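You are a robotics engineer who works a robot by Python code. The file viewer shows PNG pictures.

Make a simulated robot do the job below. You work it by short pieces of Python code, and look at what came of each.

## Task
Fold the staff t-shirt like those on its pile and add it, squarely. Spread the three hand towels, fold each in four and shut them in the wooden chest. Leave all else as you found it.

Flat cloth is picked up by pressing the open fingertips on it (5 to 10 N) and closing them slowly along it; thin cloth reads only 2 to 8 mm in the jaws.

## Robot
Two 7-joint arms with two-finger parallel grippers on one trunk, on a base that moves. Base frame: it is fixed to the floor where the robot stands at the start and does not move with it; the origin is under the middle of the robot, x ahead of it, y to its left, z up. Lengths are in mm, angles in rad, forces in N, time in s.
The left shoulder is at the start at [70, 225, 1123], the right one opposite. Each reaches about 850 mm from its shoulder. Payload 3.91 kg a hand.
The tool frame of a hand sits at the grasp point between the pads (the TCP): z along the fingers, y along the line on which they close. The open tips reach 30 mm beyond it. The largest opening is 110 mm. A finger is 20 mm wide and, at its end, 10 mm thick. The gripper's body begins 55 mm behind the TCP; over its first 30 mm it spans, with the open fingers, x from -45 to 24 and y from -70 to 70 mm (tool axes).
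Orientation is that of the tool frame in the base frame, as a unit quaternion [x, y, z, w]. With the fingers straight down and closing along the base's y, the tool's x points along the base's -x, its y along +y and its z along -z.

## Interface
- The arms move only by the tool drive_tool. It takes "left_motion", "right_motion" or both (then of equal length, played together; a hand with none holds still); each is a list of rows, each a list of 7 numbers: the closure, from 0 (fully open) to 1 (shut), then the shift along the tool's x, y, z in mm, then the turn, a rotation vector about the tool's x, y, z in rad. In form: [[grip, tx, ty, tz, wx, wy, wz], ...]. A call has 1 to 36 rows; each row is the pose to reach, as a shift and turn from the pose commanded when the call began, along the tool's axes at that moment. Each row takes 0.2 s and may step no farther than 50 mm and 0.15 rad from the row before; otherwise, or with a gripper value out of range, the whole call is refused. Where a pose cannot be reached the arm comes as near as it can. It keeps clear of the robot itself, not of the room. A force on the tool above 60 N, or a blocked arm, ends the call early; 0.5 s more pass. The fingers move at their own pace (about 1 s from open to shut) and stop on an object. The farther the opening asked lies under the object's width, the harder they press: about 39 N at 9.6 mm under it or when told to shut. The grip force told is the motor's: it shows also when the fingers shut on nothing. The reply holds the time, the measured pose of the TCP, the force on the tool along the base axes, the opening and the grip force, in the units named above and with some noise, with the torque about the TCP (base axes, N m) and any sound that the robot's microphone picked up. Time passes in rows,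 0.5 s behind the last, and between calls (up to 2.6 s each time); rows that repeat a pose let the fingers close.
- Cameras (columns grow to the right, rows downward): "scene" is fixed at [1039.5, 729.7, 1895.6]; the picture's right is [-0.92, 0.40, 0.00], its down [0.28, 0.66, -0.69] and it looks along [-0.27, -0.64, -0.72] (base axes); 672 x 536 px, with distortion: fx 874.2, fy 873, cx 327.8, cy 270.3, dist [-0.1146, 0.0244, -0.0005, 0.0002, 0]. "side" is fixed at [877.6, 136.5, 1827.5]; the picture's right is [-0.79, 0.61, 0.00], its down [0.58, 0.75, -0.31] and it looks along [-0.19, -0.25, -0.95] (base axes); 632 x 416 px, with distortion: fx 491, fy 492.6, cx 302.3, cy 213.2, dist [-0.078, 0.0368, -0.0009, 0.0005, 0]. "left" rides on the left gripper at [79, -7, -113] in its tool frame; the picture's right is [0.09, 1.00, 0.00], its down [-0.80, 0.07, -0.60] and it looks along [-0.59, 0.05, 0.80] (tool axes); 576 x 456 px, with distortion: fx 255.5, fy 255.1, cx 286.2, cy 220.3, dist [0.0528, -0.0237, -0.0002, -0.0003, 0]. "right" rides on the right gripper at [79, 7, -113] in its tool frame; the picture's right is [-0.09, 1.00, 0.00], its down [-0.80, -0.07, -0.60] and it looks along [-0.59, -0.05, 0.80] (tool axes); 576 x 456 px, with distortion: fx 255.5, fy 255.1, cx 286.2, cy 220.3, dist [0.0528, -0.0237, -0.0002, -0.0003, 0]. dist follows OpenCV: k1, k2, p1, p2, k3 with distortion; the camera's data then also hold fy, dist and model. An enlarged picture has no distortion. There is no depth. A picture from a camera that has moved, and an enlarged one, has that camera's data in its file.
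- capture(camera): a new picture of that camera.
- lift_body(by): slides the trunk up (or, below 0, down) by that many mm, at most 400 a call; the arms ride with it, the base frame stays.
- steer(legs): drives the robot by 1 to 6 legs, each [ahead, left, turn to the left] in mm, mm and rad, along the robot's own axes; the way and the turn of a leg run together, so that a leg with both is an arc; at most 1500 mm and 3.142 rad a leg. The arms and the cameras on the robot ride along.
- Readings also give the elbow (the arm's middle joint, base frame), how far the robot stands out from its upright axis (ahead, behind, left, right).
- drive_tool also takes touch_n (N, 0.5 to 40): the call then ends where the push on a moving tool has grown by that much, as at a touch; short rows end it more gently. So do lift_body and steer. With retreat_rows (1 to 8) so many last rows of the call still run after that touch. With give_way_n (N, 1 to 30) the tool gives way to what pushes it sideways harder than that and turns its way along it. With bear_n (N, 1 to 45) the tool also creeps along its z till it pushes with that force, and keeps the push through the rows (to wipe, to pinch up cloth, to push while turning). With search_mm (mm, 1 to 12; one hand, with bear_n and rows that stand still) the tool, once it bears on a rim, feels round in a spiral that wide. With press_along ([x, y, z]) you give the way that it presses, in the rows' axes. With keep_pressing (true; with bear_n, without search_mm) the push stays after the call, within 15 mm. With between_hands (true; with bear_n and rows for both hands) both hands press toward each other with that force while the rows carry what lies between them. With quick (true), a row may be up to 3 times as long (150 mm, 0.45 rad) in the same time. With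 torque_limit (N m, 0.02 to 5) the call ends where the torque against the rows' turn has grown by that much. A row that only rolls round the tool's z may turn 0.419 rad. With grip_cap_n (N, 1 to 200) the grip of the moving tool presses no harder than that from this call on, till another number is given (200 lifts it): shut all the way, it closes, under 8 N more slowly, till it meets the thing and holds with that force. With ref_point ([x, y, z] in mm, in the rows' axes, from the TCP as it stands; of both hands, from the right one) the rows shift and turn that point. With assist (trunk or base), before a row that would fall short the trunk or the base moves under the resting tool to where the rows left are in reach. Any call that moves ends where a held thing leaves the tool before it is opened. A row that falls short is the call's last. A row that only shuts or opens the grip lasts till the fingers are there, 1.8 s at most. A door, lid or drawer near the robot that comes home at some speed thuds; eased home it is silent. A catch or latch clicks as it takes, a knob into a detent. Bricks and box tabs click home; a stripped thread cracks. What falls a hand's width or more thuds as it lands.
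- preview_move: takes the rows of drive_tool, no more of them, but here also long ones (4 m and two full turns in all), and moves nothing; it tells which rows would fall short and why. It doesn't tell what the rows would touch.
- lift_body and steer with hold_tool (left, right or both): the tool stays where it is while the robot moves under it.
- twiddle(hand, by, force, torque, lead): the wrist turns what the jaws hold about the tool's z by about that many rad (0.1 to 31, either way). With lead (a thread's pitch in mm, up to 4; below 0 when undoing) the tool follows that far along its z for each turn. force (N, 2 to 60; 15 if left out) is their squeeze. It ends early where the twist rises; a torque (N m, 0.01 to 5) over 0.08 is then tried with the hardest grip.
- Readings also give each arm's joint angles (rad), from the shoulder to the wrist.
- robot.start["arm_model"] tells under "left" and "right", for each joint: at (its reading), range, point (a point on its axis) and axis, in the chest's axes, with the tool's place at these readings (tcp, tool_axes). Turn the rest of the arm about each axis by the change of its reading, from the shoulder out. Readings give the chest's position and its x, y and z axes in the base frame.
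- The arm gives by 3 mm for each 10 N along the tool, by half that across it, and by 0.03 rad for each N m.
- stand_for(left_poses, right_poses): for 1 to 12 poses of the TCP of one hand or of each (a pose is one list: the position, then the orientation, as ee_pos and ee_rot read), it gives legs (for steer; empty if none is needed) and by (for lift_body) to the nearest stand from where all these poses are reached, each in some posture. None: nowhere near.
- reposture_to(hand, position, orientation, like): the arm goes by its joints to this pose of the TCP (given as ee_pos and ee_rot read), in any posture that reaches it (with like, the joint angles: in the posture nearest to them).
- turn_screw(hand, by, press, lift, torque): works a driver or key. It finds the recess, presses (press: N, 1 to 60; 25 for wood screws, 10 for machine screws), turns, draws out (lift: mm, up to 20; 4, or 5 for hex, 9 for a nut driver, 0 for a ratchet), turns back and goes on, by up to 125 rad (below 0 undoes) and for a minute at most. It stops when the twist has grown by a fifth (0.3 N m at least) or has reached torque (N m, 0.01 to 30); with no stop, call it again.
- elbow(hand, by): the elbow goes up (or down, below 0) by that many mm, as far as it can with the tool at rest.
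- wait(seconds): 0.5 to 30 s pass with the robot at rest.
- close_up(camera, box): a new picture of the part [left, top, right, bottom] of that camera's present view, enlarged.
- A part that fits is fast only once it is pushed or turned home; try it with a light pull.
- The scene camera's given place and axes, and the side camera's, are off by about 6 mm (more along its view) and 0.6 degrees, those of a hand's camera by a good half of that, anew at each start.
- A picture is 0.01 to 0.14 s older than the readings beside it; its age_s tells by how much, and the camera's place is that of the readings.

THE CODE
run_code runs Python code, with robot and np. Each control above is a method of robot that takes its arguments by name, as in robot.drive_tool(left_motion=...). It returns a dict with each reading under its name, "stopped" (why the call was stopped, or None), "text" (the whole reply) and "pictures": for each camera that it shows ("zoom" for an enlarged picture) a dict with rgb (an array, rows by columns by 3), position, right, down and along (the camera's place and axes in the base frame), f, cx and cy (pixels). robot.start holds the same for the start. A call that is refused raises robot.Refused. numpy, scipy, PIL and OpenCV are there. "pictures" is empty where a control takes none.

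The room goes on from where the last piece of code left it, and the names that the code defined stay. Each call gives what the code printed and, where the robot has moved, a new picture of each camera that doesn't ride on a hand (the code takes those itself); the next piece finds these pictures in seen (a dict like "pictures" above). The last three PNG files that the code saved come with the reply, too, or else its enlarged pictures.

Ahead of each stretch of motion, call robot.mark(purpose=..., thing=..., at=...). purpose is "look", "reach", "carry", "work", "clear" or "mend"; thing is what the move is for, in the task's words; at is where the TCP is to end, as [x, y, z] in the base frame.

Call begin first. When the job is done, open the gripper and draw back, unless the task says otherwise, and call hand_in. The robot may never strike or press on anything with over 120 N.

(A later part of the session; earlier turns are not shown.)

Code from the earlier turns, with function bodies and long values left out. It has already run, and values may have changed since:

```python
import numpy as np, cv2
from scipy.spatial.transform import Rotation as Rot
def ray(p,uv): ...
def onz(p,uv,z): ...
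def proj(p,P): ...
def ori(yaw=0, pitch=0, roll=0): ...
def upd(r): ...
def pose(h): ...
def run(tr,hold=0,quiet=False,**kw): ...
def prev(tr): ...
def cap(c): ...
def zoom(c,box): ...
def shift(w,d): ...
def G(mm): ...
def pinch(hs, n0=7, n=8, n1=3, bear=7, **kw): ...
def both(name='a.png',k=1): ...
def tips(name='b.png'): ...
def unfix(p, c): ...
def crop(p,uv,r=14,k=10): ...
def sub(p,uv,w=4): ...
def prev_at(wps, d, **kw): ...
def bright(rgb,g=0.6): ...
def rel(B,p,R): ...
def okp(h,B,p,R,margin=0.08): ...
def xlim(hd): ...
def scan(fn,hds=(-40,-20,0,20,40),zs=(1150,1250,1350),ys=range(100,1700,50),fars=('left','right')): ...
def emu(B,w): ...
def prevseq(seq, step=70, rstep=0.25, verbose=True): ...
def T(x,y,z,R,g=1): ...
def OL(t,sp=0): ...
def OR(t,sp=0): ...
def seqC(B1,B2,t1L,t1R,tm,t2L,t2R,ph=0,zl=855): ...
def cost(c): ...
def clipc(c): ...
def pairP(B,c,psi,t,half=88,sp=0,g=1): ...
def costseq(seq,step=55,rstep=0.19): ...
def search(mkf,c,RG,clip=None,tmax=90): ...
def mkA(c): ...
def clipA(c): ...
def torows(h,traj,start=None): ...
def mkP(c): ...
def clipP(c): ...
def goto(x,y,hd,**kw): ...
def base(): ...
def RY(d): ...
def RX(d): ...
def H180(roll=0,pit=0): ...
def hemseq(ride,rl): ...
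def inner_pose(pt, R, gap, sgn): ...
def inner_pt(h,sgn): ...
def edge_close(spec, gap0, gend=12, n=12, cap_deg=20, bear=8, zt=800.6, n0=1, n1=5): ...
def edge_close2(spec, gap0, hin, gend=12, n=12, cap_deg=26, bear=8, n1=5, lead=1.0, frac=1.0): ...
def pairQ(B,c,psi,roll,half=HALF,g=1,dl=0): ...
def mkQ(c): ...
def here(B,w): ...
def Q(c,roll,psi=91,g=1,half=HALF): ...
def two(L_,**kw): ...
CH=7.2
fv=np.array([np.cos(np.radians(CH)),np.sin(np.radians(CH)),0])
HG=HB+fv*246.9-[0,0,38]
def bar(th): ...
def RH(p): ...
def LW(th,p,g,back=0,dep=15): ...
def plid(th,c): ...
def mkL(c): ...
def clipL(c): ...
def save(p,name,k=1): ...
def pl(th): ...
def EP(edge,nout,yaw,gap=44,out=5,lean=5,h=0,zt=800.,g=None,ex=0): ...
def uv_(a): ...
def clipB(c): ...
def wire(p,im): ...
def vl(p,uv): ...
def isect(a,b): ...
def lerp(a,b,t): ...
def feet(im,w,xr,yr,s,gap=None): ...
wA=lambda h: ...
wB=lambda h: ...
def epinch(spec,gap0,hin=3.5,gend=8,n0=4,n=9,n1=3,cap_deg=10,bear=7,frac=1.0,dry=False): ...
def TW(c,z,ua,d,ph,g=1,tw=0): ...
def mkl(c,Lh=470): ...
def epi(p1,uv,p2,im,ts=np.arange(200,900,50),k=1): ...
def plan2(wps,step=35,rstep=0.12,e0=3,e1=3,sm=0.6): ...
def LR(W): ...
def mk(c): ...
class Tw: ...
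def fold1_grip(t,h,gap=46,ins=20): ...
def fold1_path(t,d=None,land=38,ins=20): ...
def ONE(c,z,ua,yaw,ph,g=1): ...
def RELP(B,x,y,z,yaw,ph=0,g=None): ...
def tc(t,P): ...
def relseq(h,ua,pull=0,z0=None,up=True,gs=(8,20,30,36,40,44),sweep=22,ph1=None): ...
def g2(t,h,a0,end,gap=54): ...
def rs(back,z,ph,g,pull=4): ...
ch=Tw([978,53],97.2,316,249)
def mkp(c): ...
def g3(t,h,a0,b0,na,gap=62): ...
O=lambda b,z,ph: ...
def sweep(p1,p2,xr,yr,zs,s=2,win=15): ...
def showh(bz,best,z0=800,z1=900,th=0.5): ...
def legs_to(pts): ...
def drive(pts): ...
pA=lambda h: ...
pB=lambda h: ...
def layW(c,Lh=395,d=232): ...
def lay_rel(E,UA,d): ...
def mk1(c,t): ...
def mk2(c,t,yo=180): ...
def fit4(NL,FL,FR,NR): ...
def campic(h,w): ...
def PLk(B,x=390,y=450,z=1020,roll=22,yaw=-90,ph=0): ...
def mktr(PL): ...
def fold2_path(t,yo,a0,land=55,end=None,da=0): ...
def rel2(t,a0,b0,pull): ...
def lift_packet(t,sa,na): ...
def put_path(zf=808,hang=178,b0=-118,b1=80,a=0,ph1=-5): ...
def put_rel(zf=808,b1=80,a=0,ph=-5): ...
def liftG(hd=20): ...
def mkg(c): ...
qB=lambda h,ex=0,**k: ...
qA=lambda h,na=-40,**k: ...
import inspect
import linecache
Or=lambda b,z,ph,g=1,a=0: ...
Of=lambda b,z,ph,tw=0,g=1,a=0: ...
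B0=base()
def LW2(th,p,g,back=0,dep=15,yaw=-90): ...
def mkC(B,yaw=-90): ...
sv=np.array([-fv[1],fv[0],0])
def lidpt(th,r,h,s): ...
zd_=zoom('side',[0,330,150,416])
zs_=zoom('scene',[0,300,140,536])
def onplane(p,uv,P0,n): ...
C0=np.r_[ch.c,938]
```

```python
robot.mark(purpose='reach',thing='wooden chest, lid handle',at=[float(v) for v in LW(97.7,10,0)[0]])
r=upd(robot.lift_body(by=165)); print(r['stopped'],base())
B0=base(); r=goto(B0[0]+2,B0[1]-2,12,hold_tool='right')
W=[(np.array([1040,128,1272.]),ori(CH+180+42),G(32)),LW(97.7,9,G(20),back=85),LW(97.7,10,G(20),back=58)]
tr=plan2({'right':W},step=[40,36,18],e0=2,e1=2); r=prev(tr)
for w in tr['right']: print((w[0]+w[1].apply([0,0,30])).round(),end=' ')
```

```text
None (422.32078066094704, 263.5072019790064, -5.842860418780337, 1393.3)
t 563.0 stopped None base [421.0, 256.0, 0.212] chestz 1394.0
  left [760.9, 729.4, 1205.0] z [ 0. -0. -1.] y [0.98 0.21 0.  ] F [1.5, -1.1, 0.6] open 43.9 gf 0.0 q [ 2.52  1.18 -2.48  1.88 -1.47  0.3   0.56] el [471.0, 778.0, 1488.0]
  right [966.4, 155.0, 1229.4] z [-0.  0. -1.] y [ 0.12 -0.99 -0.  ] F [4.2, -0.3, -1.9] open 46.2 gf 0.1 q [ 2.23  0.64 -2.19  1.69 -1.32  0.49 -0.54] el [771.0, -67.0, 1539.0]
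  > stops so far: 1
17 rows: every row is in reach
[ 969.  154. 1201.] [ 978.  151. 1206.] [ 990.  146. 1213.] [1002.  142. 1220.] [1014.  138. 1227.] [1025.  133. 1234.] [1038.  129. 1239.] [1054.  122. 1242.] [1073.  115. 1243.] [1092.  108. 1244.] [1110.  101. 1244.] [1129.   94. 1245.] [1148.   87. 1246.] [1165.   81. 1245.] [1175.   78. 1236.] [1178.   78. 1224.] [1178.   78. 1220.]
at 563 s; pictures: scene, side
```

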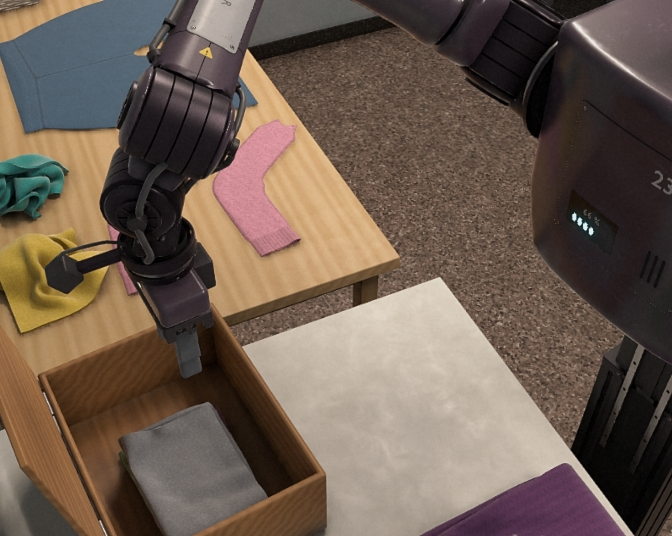

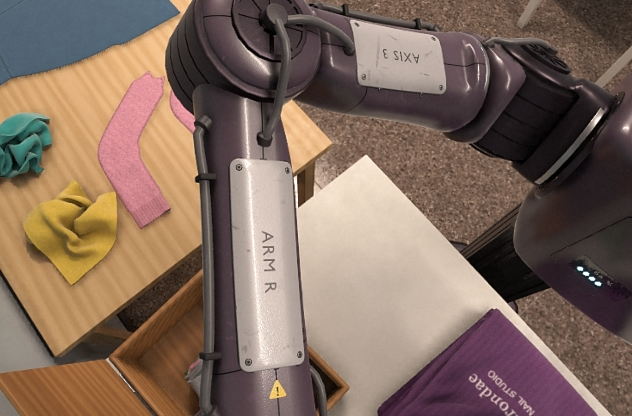

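```python
zs_=zoom('scene',[60,380,300,536]); save(bright(zs_['rgb'],0.8),'c.png',1.5)
W=[(np.array([1040,128,1272.]),ori(CH+180+44),G(32)),LW(97.7,6,G(20),back=84),LW(97.7,6,G(20),back=68)]
tr=plan2({'right':W},step=[40,36,18],e0=2,e1=2); r=prev(tr)
if 'every row' in r['text']:
    r=run(tr); zr=zoom('right',[170,110,400,290]); 
    im=np.ascontiguousarray(cv2.resize(bright(zr['rgb'],0.7),None,fx=2,fy=2,interpolation=cv2.INTER_CUBIC))
    for P_ in [bar(97.7)+sv*k for k in(-45,-20,0,20,45)]:
        uv=proj(zr,[P_])[0]*2; cv2.circle(im,(int(uv[0]),int(uv[1])),4,(0,255,0),1)
    save(im,'a.png'); save(bright(cap('right')['rgb'],0.8),'b.png',1.6)
```

```text
17 rows: right hand would fall short: row 14, 15, 16, 17 (row 14: joint 3, 5 at its end (1 is at the shoulder); short by 16.0 mm and 0.087 rad; another posture of the arm reaches the last pose; with assist the robot looks for a place from which the rows are in reach)
at 563 s; pictures: scene, side, c.png
```

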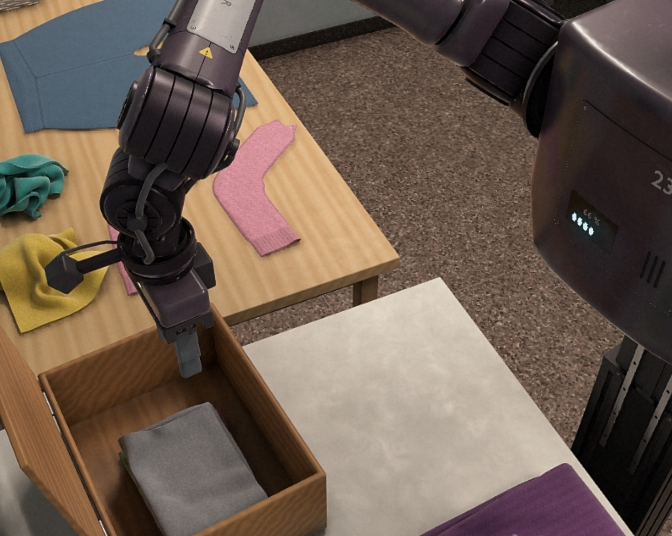

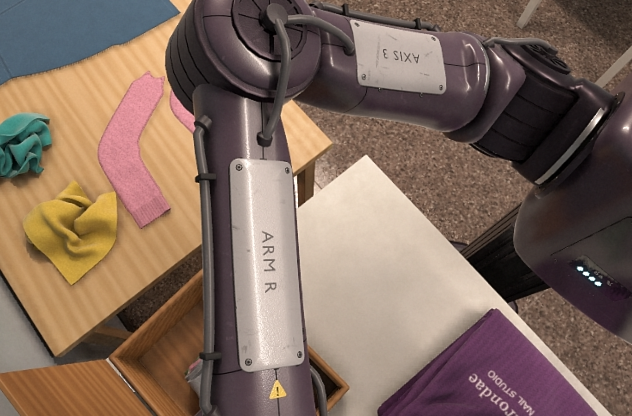

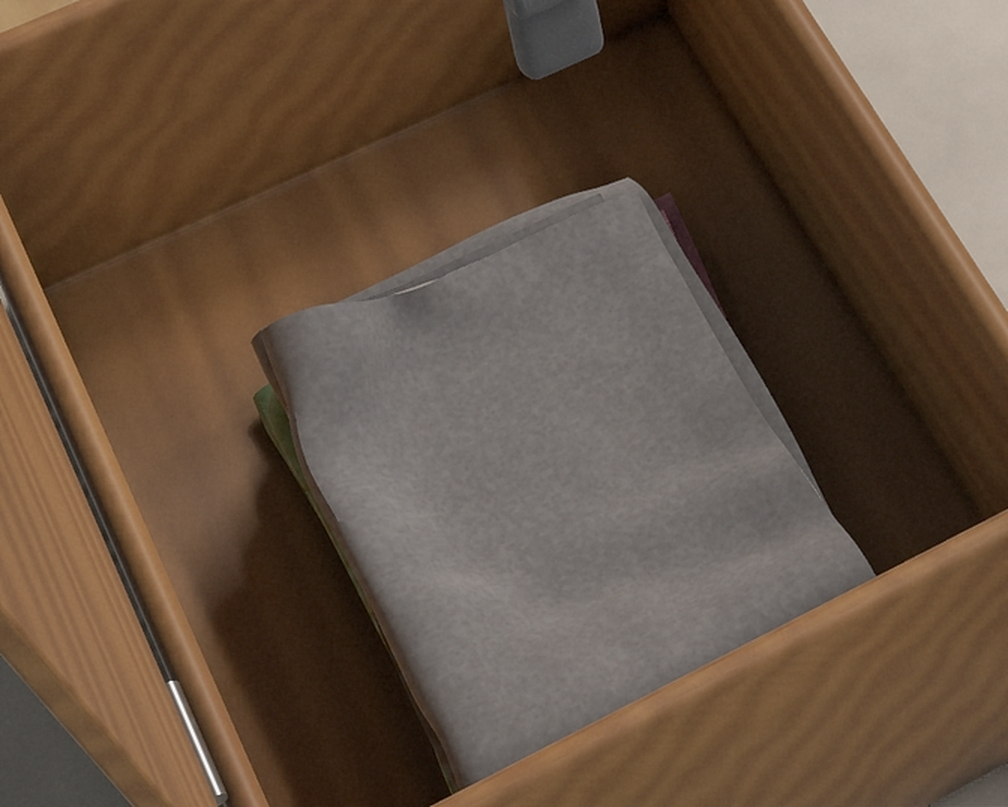

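```python
print(costseq(mkC(base(),-90)))
W=[(np.array([1040,128,1272.]),ori(CH+180+42),G(32)),LW(97.7,10,G(20),back=84),LW(97.7,10,G(20),back=66)]
tr=plan2({'right':W},step=[40,36,18],e0=2,e1=2); r=prev(tr)
if 'every row' in r['text']:
    r=run(tr); zr=zoom('right',[170,110,400,290]); 
    im=np.ascontiguousarray(cv2.resize(bright(zr['rgb'],0.7),None,fx=2,fy=2,interpolation=cv2.INTER_CUBIC))
    for P_ in [bar(97.7)+sv*k for k in(-45,-20,0,20,45)]:
        uv=proj(zr,[P_])[0]*2; cv2.circle(im,(int(uv[0]),int(uv[1])),4,(0,255,0),1)
    save(im,'a.png'); save(bright(cap('right')['rgb'],0.8),'b.png',1.6)
```

```text
0
17 rows: every row is in reach
t 567.6 stopped None base [421.0, 256.0, 0.212] chestz 1394.1
  left [760.9, 729.1, 1205.2] z [ 0. -0. -1.] y [0.98 0.21 0.  ] F [0.1, -0.2, 1.6] open 43.9 gf 0.0 q [ 2.53  1.18 -2.48  1.88 -1.47  0.3   0.56] el [471.0, 778.9, 1488.0]
  right [1171.6, 77.4, 1257.8] z [ 0.17  0.02 -0.99] y [0.98 0.12 0.17] F [1.4, -1.6, -1.2] open 21.8 gf 0.0 q [ 2.    0.28 -2.52  0.63 -1.2   0.83 -2.66] el [818.0, 39.9, 1500.0]
  > right joints allow a turn about the tool's z of: [5.934, -0.349]
  > stops so far: 1
at 568 s; pictures: scene, side, a.png, b.png
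```

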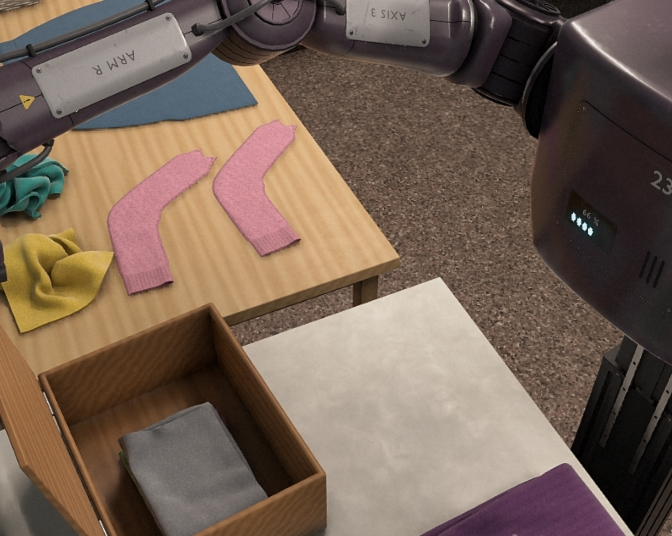

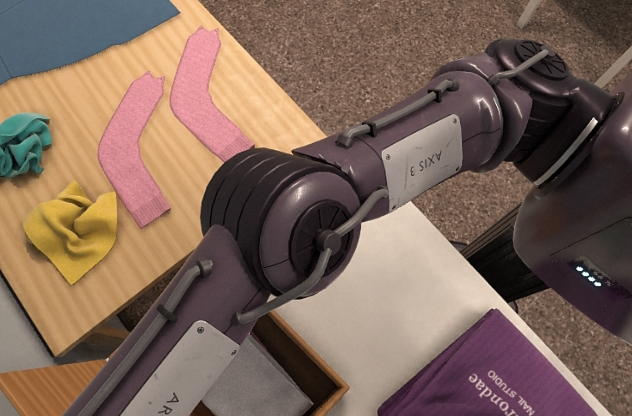

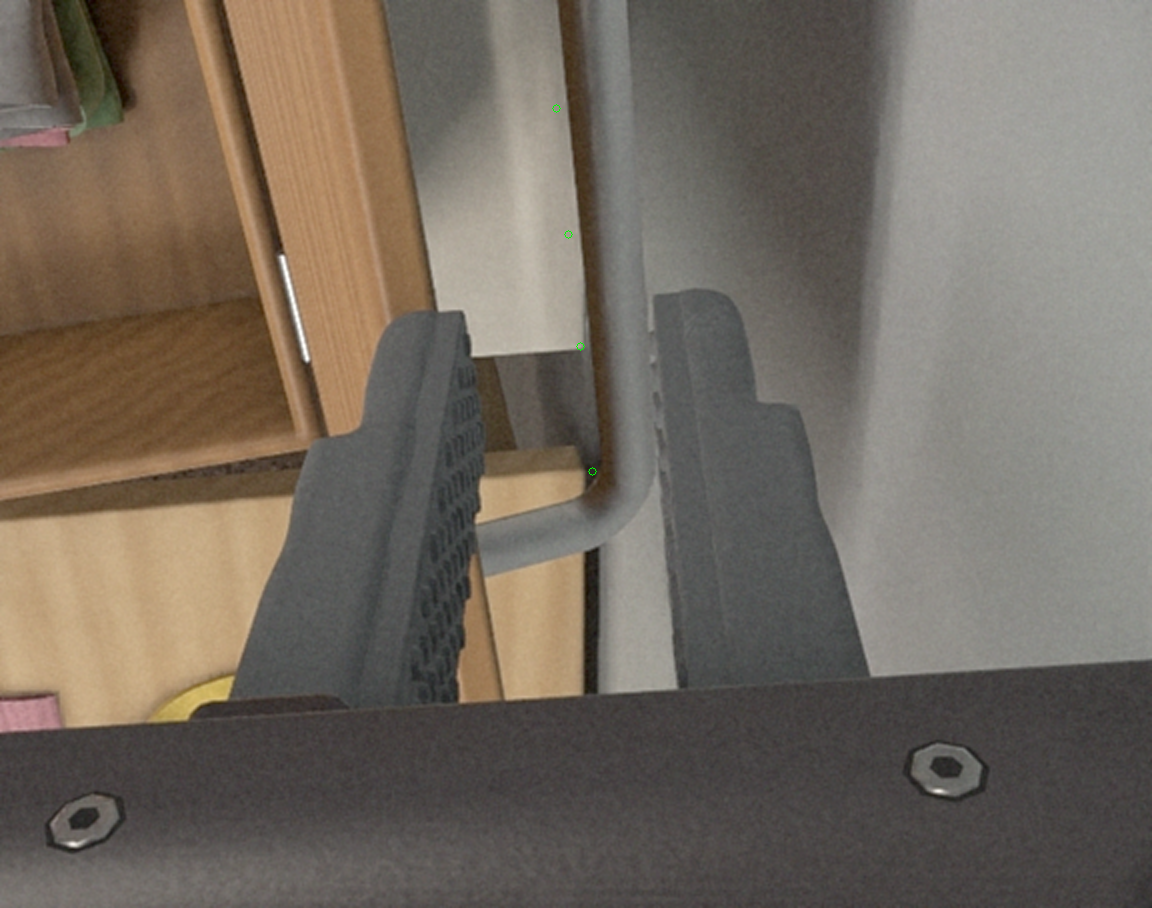

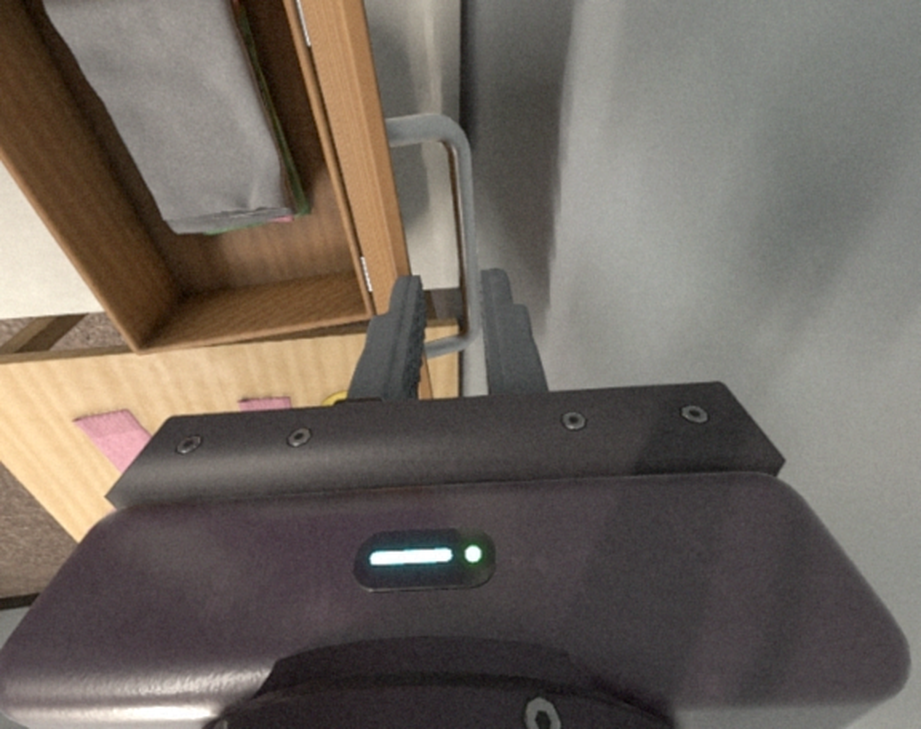

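```python
f_=lambda P:(np.round((P-HG)@fv,1),np.round((P-HG)@sv,1))
print('bar',f_(onz(zr,np.array([[593,20],[612,240],[626,430]])/2,1176)),'edges',f_(onz(zr,np.array([[580,240],[643,240]])/2,1176)))
print('lid outer',f_(onz(zr,np.array([[385,10],[425,240],[500,690]])/2,1211)),'lid inner',f_(onz(zr,np.array([[325,10],[368,240]])/2,1213)))
b=cap('right'); print('legs',f_(onz(b,np.array([[420,130],[440,347]])/1.6,1179)))
p,R=pose('right'); print('tip',f_(p+R.apply([0,0,30])),(p+R.apply([0,0,30]))[2],'model',f_(bar(97.7)),f_(bar(99)),bar(99)[2])
print('finger inner tips',f_(onz(zr,np.array([[465,313],[653,295]])/2,1228)))
```

```text
bar (array([77.6, 77.8, 77.6]), array([ 31.4,  -2.7, -38.6])) edges (array([72.6, 82.9]), array([-1.9, -3.5]))
lid outer (array([47.7, 47.8, 47.5]), array([ 44.5,  16.1, -62.9])) lid inner (array([40.9, 40.6]), array([45.8, 18. ]))
legs (array([61.5, 56.9]), array([ 54.5, -55.9]))
tip (np.float64(61.6), np.float64(0.4)) 1228.2486239358136 model (np.float64(70.7), np.float64(0.0)) (np.float64(76.2), np.float64(0.0)) 1175.9157416214107
finger inner tips (array([50.9, 74.1]), array([13. , 11.5]))
at 568 s; pictures: none, as the robot has not moved
```

```python
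def LWo(th,p,g,back=0,off=0,dep=14):
    w=LW(th,p,g,back,dep); return (w[0]+fv*off,w[1],w[2])
for p_ in(7,8,9,10):
    tr=plan2({'right':[LWo(99.1,10,G(20),50,5),LWo(99.1,(10+p_)/2,G(20),22,3),LWo(99.1,p_,G(20),0,2)]},step=[12,14,12],e0=1,e1=2); r=prev(tr)
    if 'every row' in r['text']: break
print(p_)
for w in tr['right']: 
    q=w[0]+w[1].apply([0,0,30]); print(f_(q)[0],round(q[2]),end=' | ')
if 'every row' in r['text']:
    r=run(tr,touch_n=9); zr=zoom('right',[170,110,400,290]); save(bright(zr['rgb'],0.7),'a.png',1.6)
```

```text
8 rows: right hand would fall short: row 3, 4, 5, 6, 7, 8 (row 3: joint 3 at its end (1 is at the shoulder); short by 3.0 mm and 0.0 rad; another posture of the arm reaches the last pose; with assist the robot looks for a place from which the rows are in reach)
8 rows: right hand would fall short: row 3, 4, 5, 6, 7, 8 (row 3: joint 3 at its end (1 is at the shoulder); short by 4.0 mm and 0.0 rad; another posture of the arm reaches the last pose; with assist the robot looks for a place from which the rows are in reach)
8 rows: right hand would fall short: row 5, 6, 7, 8 (row 5: joint 3 at its end (1 is at the shoulder); short by 12.0 mm and 0.0 rad; another posture of the arm reaches the last pose; with assist the robot looks for a place from which the rows are in reach)
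8 rows: every row is in reach
10
64.9 1224 | 71.0 1216 | 75.2 1206 | 77.0 1194 | 78.3 1183 | 79.7 1172 | 80.7 1165 | 81.0 1162 | t 569.1 stopped stopped in row 3 (right hand): the force on the tool changed by as much as was asked; the commanded pose now lies on the row's line, as far along as the tool got base [421.2, 256.0, 0.212] chestz 1395.7
  left [761.5, 728.9, 1205.2] z [ 0. -0. -1.] y [0.98 0.21 0.  ] F [-0.3, 1.3, 0.0] open 43.9 gf 0.1 q [ 2.53  1.18 -2.48  1.88 -1.47  0.3   0.56] el [470.0, 779.0, 1489.0]
  right [1180.8, 77.3, 1249.2] z [ 0.17  0.02 -0.99] y [0.98 0.13 0.17] F [3.2, 0.4, -1.3] open 19.0 gf 0.1 q [ 1.92  0.23 -2.54  0.48 -1.22  0.88 -2.73] el [825.0, 57.0, 1480.0]
  > right joints allow a turn about the tool's z of: [5.76, -0.349]
  > stops so far: 1
  > stopped in row 3 (right hand): the force on the tool changed by as much as was asked; the commanded pose now lies on the row's line, as far along as the tool got
at 569 s; pictures: scene, side, a.png
```

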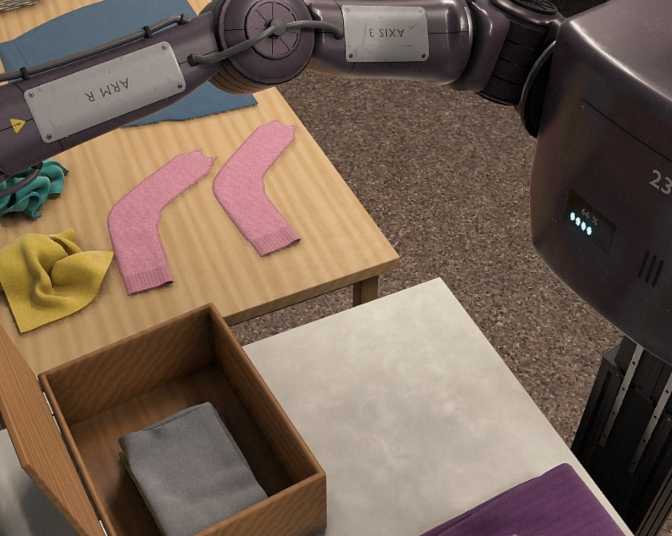

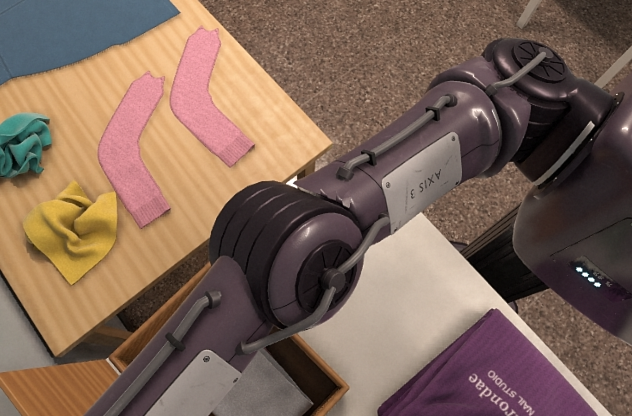

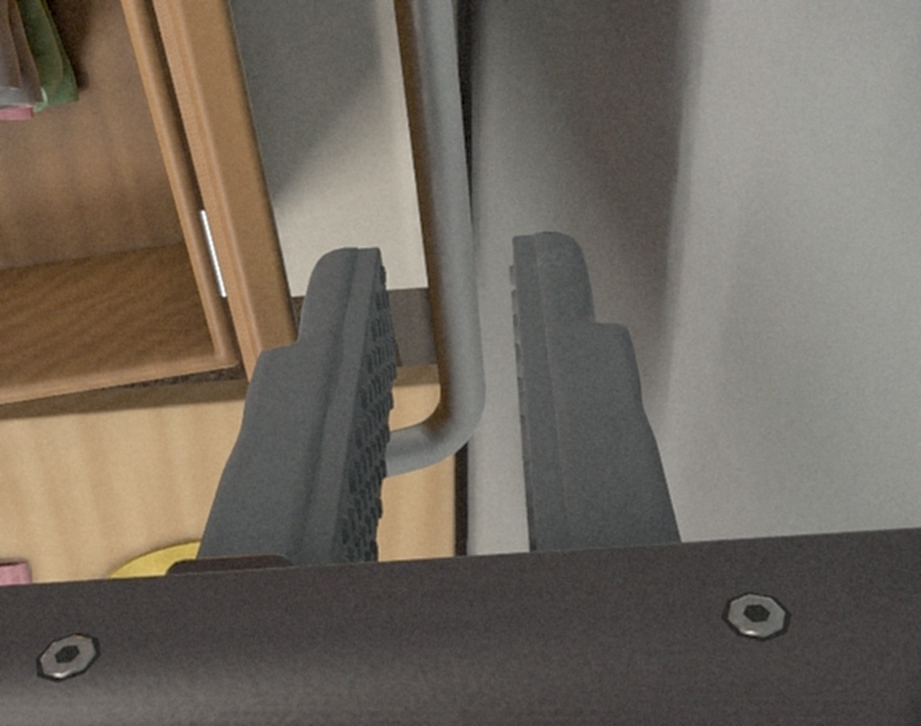

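```python
tr=plan2({'right':[LWo(99.1,10,G(19),36,2.5),LWo(99.1,10,G(19),0,1)]},step=[12,12],e0=1,e1=2); r=prev(tr)
for w in tr['right']: 
    q=w[0]+w[1].apply([0,0,30]); print(f_(q)[0],round(q[2]),end=' | ')
if 'every row' in r['text']:
    r=run(tr,touch_n=22); zr=zoom('right',[170,110,400,290]); save(bright(zr['rgb'],0.7),'a.png',1.6)
```

```text
7 rows: every row is in reach
71.7 1214 | 73.8 1204 | 75.7 1194 | 77.2 1183 | 78.6 1173 | 79.6 1165 | 80.0 1162 | t 572.4 stopped None base [421.0, 256.0, 0.212] chestz 1395.7
  left [761.3, 729.3, 1205.1] z [ 0. -0. -1.] y [0.98 0.21 0.  ] F [0.2, -0.3, 1.1] open 43.9 gf 0.0 q [ 2.52  1.18 -2.48  1.88 -1.47  0.3   0.56] el [471.0, 779.0, 1489.0]
  right [1189.0, 80.5, 1191.4] z [ 0.18  0.02 -0.98] y [0.98 0.13 0.18] F [2.6, -1.0, -1.2] open 18.7 gf 0.1 q [ 1.81  0.25 -2.47  0.48 -1.13  0.78 -2.68] el [832.0, 53.0, 1451.0]
  > right joints allow a turn about the tool's z of: [5.76, -0.349]
  > stops so far: 1
at 572 s; pictures: scene, side, a.png
```

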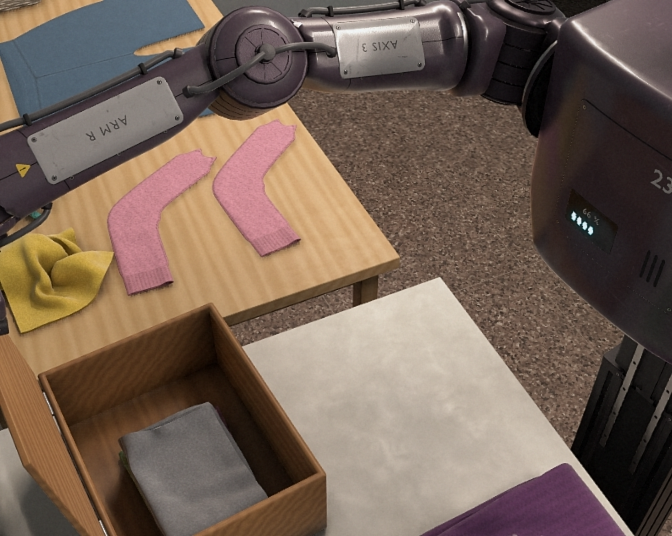

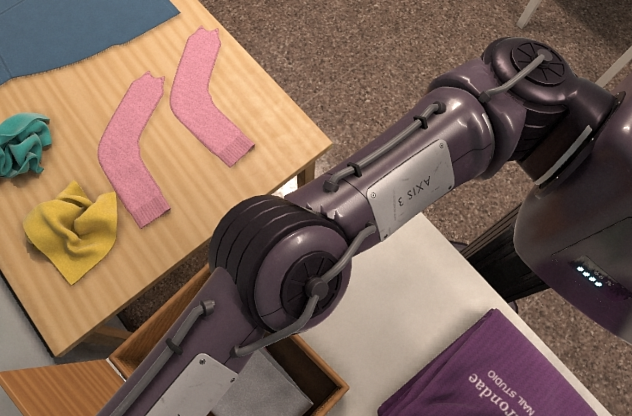

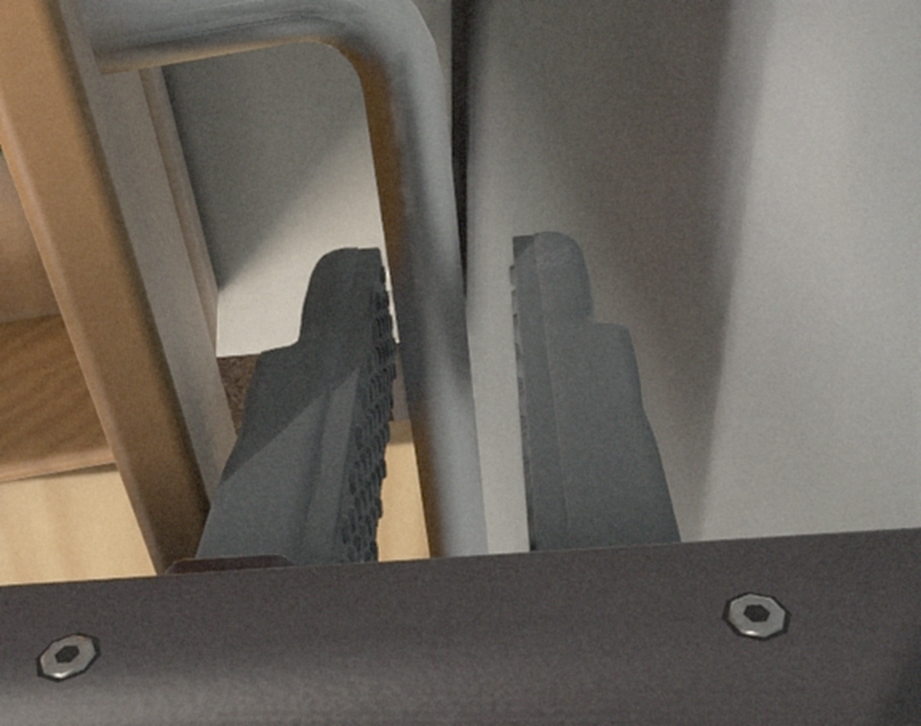

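```python
w=LWo(98.9,10,1,0,0)
r=run({'right':[w,w,w,w]},grip_cap_n=20)
ths=[98,96,93,89,84,78,72,66,60,54,48,42,36,30,24.5,19.5,15,11,8,5.7,4]
pl2=lambda th: float(np.interp(th,[0,30,65,86,99],[0,0,18,18,10]))
tr={'right':[LWo(t_,pl2(t_),1) for t_ in ths+[2.8,1.9,1.2,0.7,0.3,0.0]]}
robot.mark(purpose='work',thing='wooden chest, shut the lid',at=[float(v) for v in tr['right'][-1][0]])
pr_=prev(tr)
print(r['right_opening'],r['right_gripper_force'])
```

```text
t 573.9 stopped None base [421.0, 256.0, 0.212] chestz 1395.7
  left [761.3, 729.5, 1205.0] z [ 0. -0. -1.] y [0.98 0.21 0.  ] F [0.0, -0.3, 1.1] open 43.9 gf 0.1 q [ 2.52  1.18 -2.48  1.88 -1.47  0.3   0.56] el [470.0, 779.0, 1489.0]
  right [1187.8, 79.2, 1192.0] z [ 0.17  0.02 -0.99] y [0.98 0.12 0.17] F [1.0, 0.5, -1.3] open 9.9 gf 22.7 q [ 1.81  0.25 -2.48  0.47 -1.13  0.79 -2.67] el [832.0, 54.0, 1451.0]
  > right joints allow a turn about the tool's z of: [5.76, -0.349]
  > stops so far: 1
27 rows: every row is in reach
9.9 22.7
at 574 s; pictures: scene, side
```

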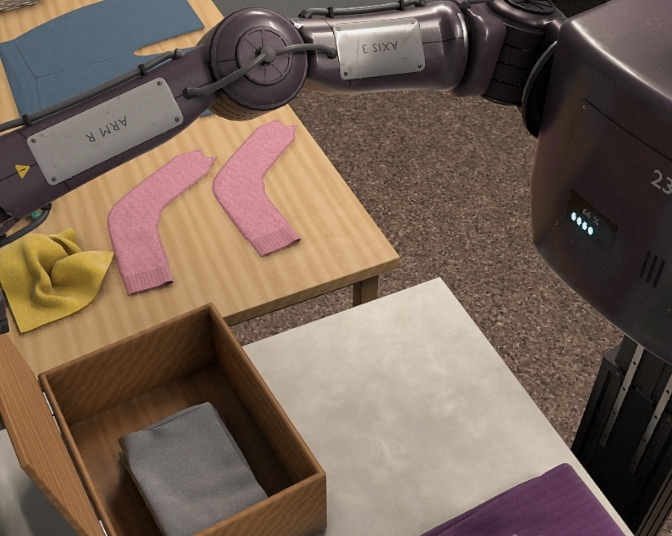

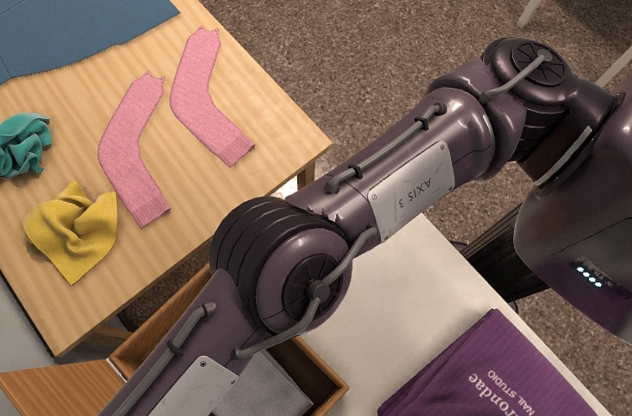

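```python
tr1={'right':tr['right'][:len(ths)+1]}
r=run(tr1); zr=zoom('right',[150,60,420,290]); save(bright(zr['rgb'],0.7),'a.png',1.5)
zs_=zoom('scene',[150,270,350,536]); save(bright(zs_['rgb'],0.8),'b.png',1.6)
```

```text
t 578.6 stopped None base [421.1, 256.0, 0.212] chestz 1394.7
  left [761.4, 729.2, 1205.0] z [ 0. -0. -1.] y [0.98 0.21 0.  ] F [-1.8, -1.5, 1.1] open 43.9 gf 0.0 q [ 2.52  1.18 -2.48  1.88 -1.47  0.3   0.56] el [472.0, 778.0, 1489.0]
  right [872.0, 38.3, 1004.7] z [ 0.01  0.   -1.  ] y [0.99 0.13 0.01] F [3.6, 2.8, -2.5] open 9.9 gf 22.5 q [ 1.69  1.15 -2.16  1.96 -1.09 -0.14 -2.3 ] el [727.0, -179.0, 1400.0]
  > right joints allow a turn about the tool's z of: [5.411, -0.698]
  > stops so far: 1
at 579 s; pictures: scene, side, a.png, b.png
```

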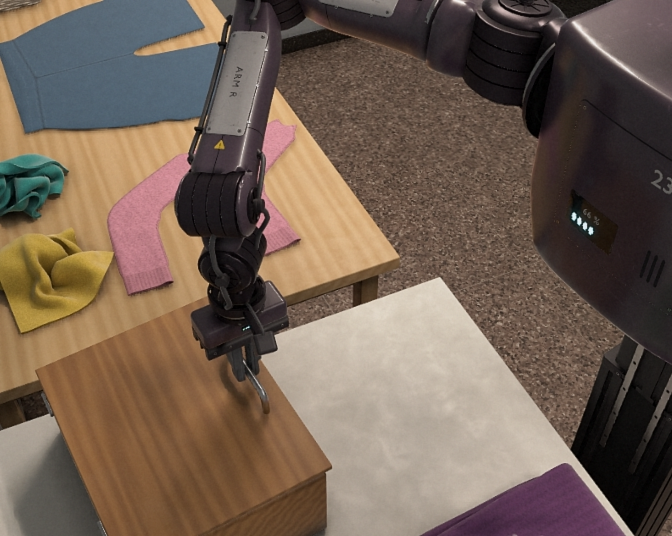

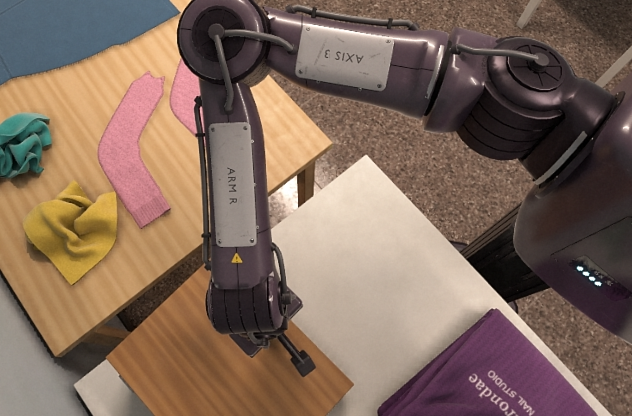

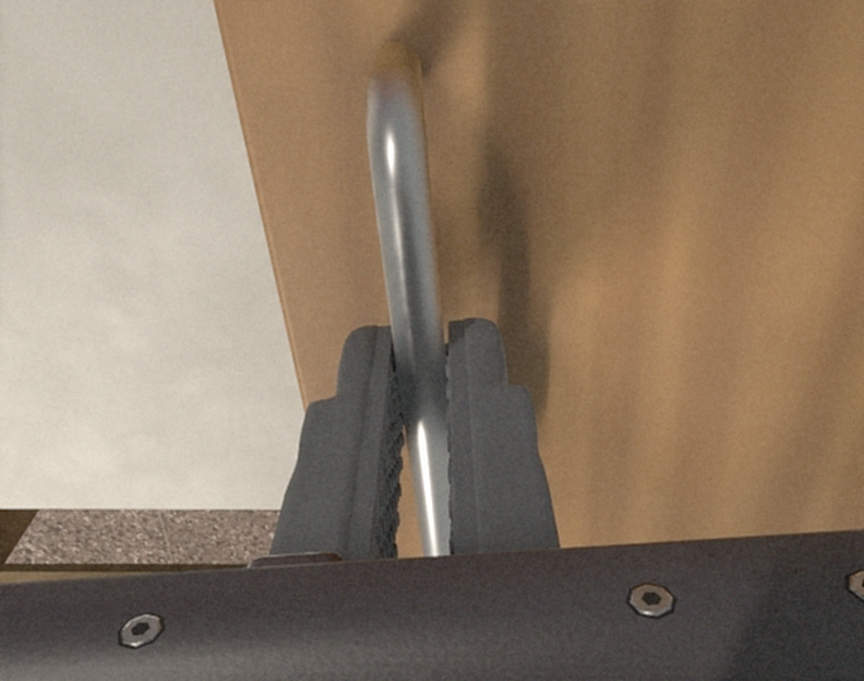

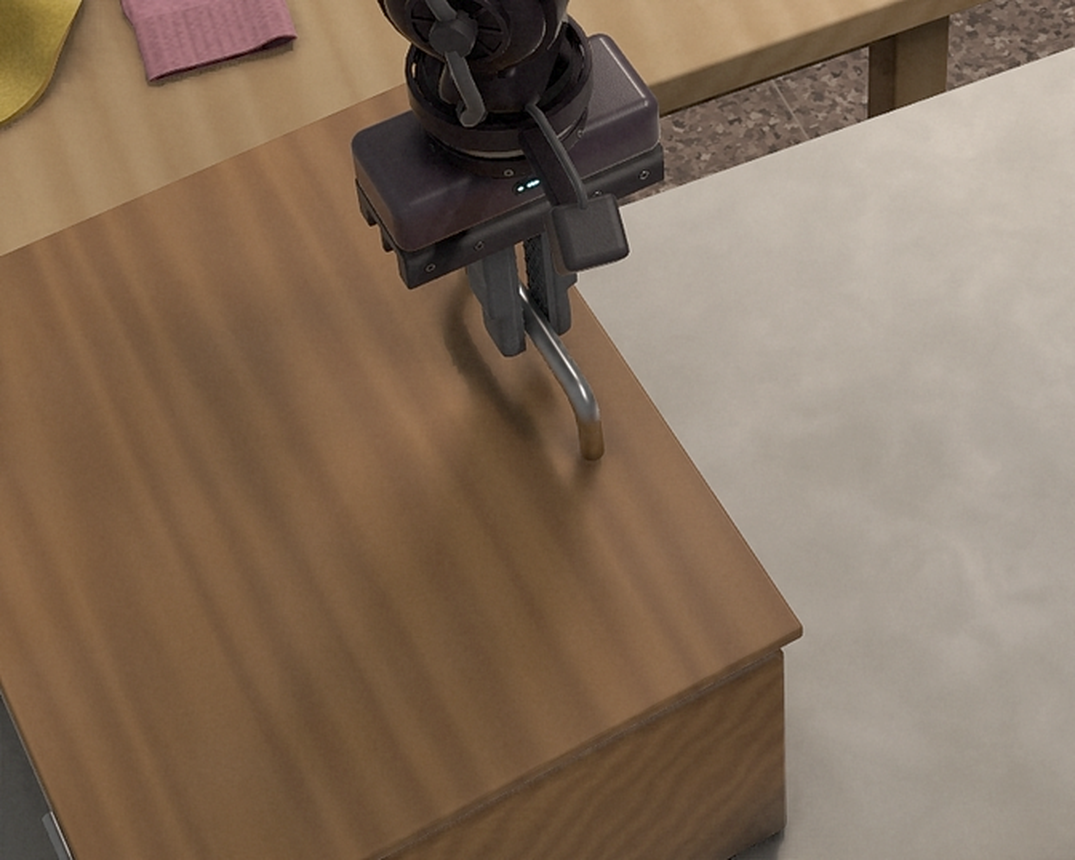

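```python
tr={'right':[LWo(t_,0,1) for t_ in [2.2,1.6,1.1,0.7,0.3,0.0,-0.3,-0.6,-0.9]]}
r=run(tr,touch_n=6)
zs_=zoom('scene',[150,270,350,536]); save(bright(zs_['rgb'],0.8),'b.png',1.6)
```

```text
t 580.0 stopped stopped in row 5 (right hand): the force on the tool changed by as much as was asked; the commanded pose now lies on the row's line, as far along as the tool got base [421.0, 255.9, 0.212] chestz 1394.7
  left [761.2, 728.9, 1205.2] z [ 0. -0. -1.] y [0.98 0.21 0.  ] F [-0.2, -0.9, 2.5] open 43.9 gf 0.1 q [ 2.52  1.17 -2.48  1.88 -1.47  0.3   0.56] el [472.0, 778.0, 1489.0]
  right [871.3, 38.2, 1000.1] z [ 0.  0. -1.] y [0.99 0.13 0.  ] F [2.3, 0.6, -0.2] open 9.9 gf 22.6 q [ 1.67  1.14 -2.16  1.95 -1.09 -0.14 -2.3 ] el [729.0, -177.0, 1398.0]
  > right joints allow a turn about the tool's z of: [5.411, -0.698]
  > heard: thud
  > stops so far: 1
  > stopped in row 5 (right hand): the force on the tool changed by as much as was asked; the commanded pose now lies on the row's line, as far along as the tool got
at 580 s; pictures: scene, side, b.png
```

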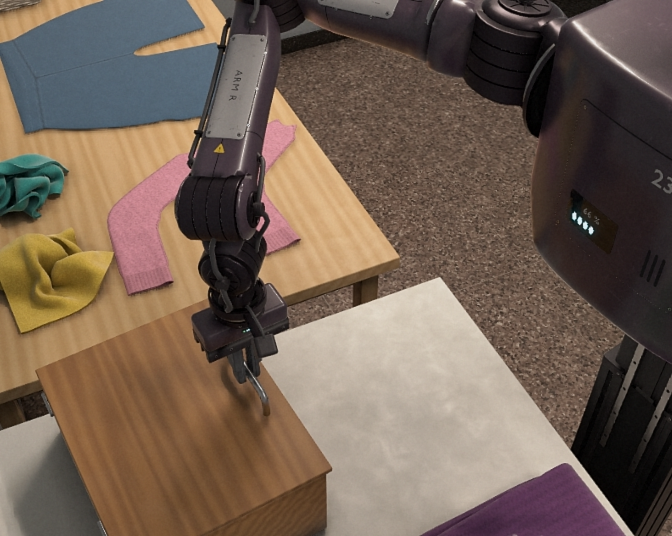

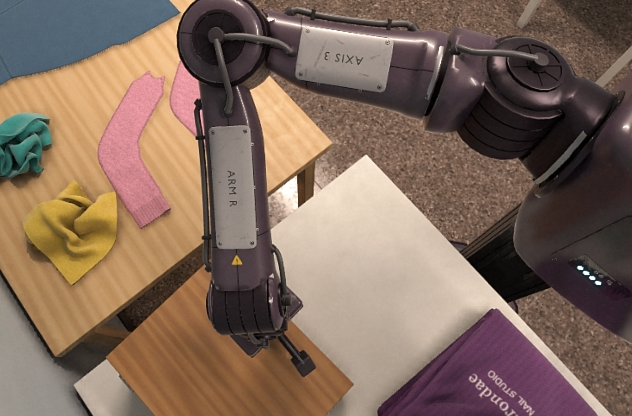

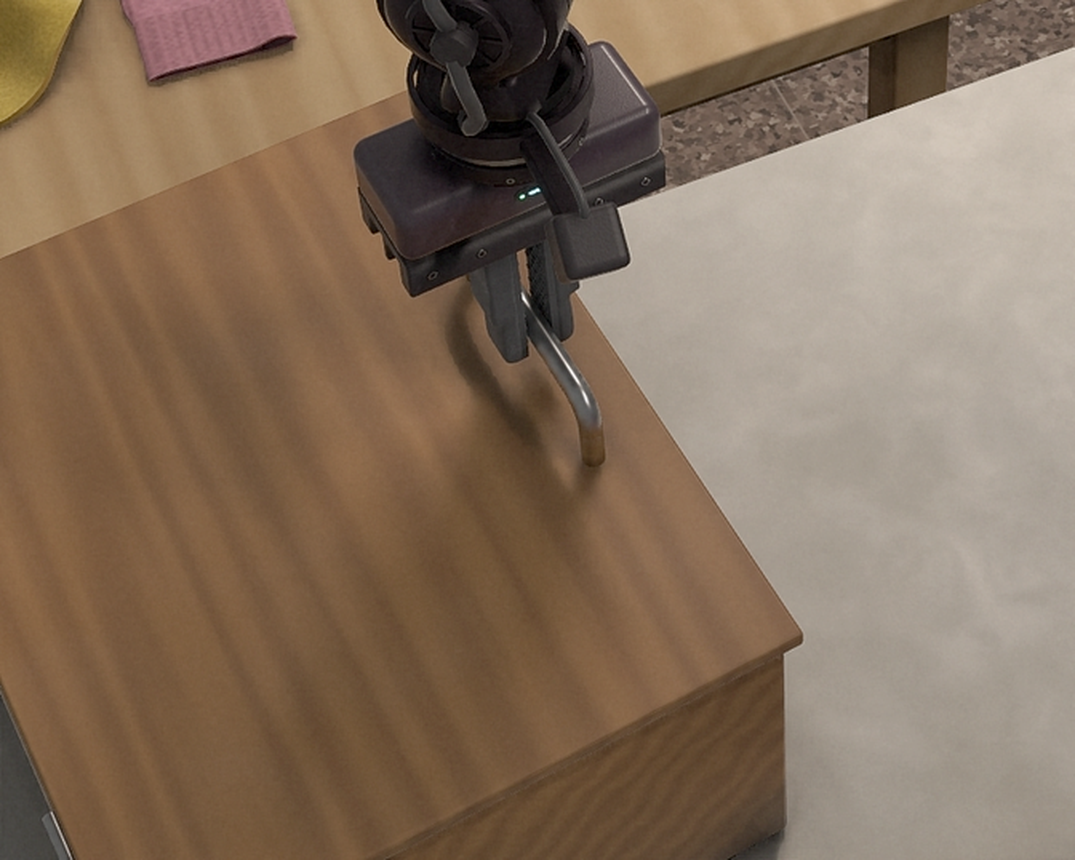

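```python
p,R=pose('right')
end=p+np.array([0,0,170])-fv*130
robot.mark(purpose='clear',thing='wooden chest',at=[float(v) for v in end])
tr=plan2({'right':[(p+[0,0,45],R,G(50)),(p+[0,0,120]-fv*50,R,G(80)),(end,R,G(90))]},step=[22,36,36],e0=2,e1=2)
tr={'right':[(p,R,G(20)),(p,R,G(30)),(p,R,G(36))]+[(w[0],w[1],min(w[2],G(38))) for w in tr['right']]}
if 'every row' in prev(tr)['text']:
    r=run(tr,grip_cap_n=200)
    s0=robot.start['pictures']; ps=cap('scene'); pd=cap('side')
    save(np.hstack([s0['scene']['rgb'],ps['rgb']]),'a.png',1.2); save(np.hstack([s0['side']['rgb'],pd['rgb']]),'b.png',1.25)
    a,b=both('c.png',1.3)
```

```text
13 rows: right hand would fall short: row 11, 12, 13 (row 11: joint 3, 5 at its end (1 is at the shoulder); short by 14.0 mm and 0.0 rad; the last pose is in reach with the trunk moved by -150.0 mm; with assist the robot looks for a place from which the rows are in reach)
at 580 s; pictures: scene, side
```

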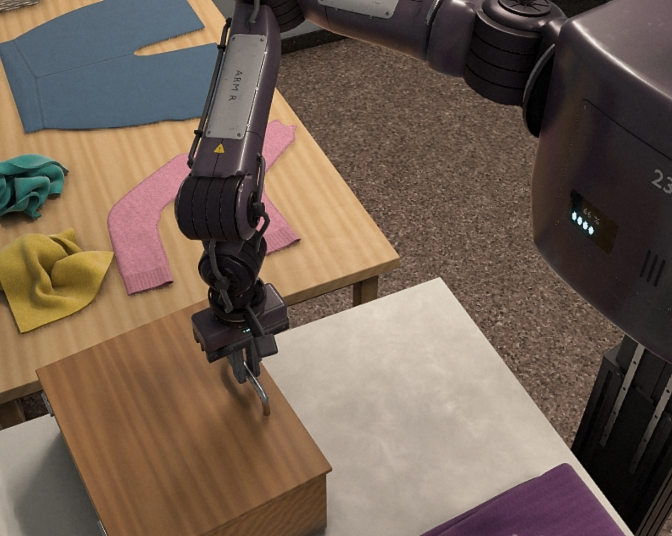

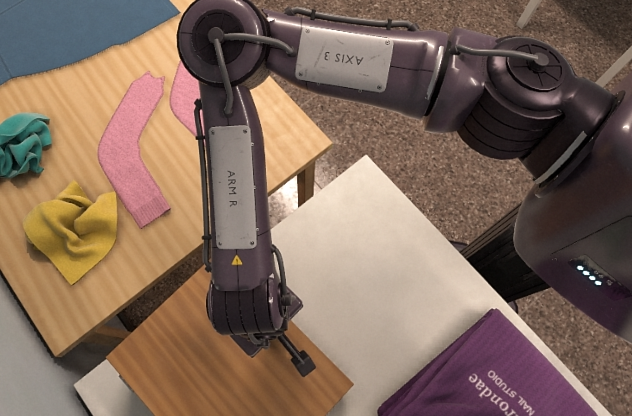

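```python
for back_,up_ in((80,150),(50,150),(20,150),(0,140)):
    end=p+np.array([0,0,up_])-fv*back_
    tr=plan2({'right':[(p+[0,0,45],R,G(50)),(p+[0,0,105]-fv*back_*0.4,R,G(80)),(end,R,G(90))]},step=[22,36,36],e0=2,e1=2)
    tr={'right':[(p,R,G(20)),(p,R,G(30)),(p,R,G(36))]+[(w[0],w[1],min(w[2],G(38))) for w in tr['right']]}
    ok='every row' in prev(tr)['text']
    if ok: break
if ok:
    robot.mark(purpose='clear',thing='wooden chest',at=[float(v) for v in end])
    r=run(tr,grip_cap_n=200)
    s0=robot.start['pictures']; ps=cap('scene'); pd=cap('side')
    save(np.hstack([s0['scene']['rgb'],ps['rgb']]),'a.png',1.2); save(np.hstack([s0['side']['rgb'],pd['rgb']]),'b.png',1.25)
    a,b=both('c.png',1.3)
```

```text
11 rows: every row is in reach
t 583.2 stopped None base [421.0, 256.0, 0.212] chestz 1395.1
  left [761.5, 728.5, 1205.3] z [ 0. -0. -1.] y [0.98 0.21 0.  ] F [1.7, -1.4, 1.7] open 43.9 gf 0.1 q [ 2.52  1.17 -2.48  1.87 -1.46  0.3   0.56] el [473.0, 778.0, 1490.0]
  right [792.0, 27.6, 1150.2] z [-0.01 -0.01 -1.  ] y [ 0.99  0.13 -0.01] F [2.6, 0.3, -2.0] open 89.1 gf 0.2 q [ 2.53  1.37 -2.5   2.41 -1.47  0.12 -2.09] el [650.0, -220.0, 1444.0]
  > right joints allow a turn about the tool's z of: [5.061, -0.873]
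  > stops so far: 1
at 583 s; pictures: scene, side, a.png, b.png, c.png
```

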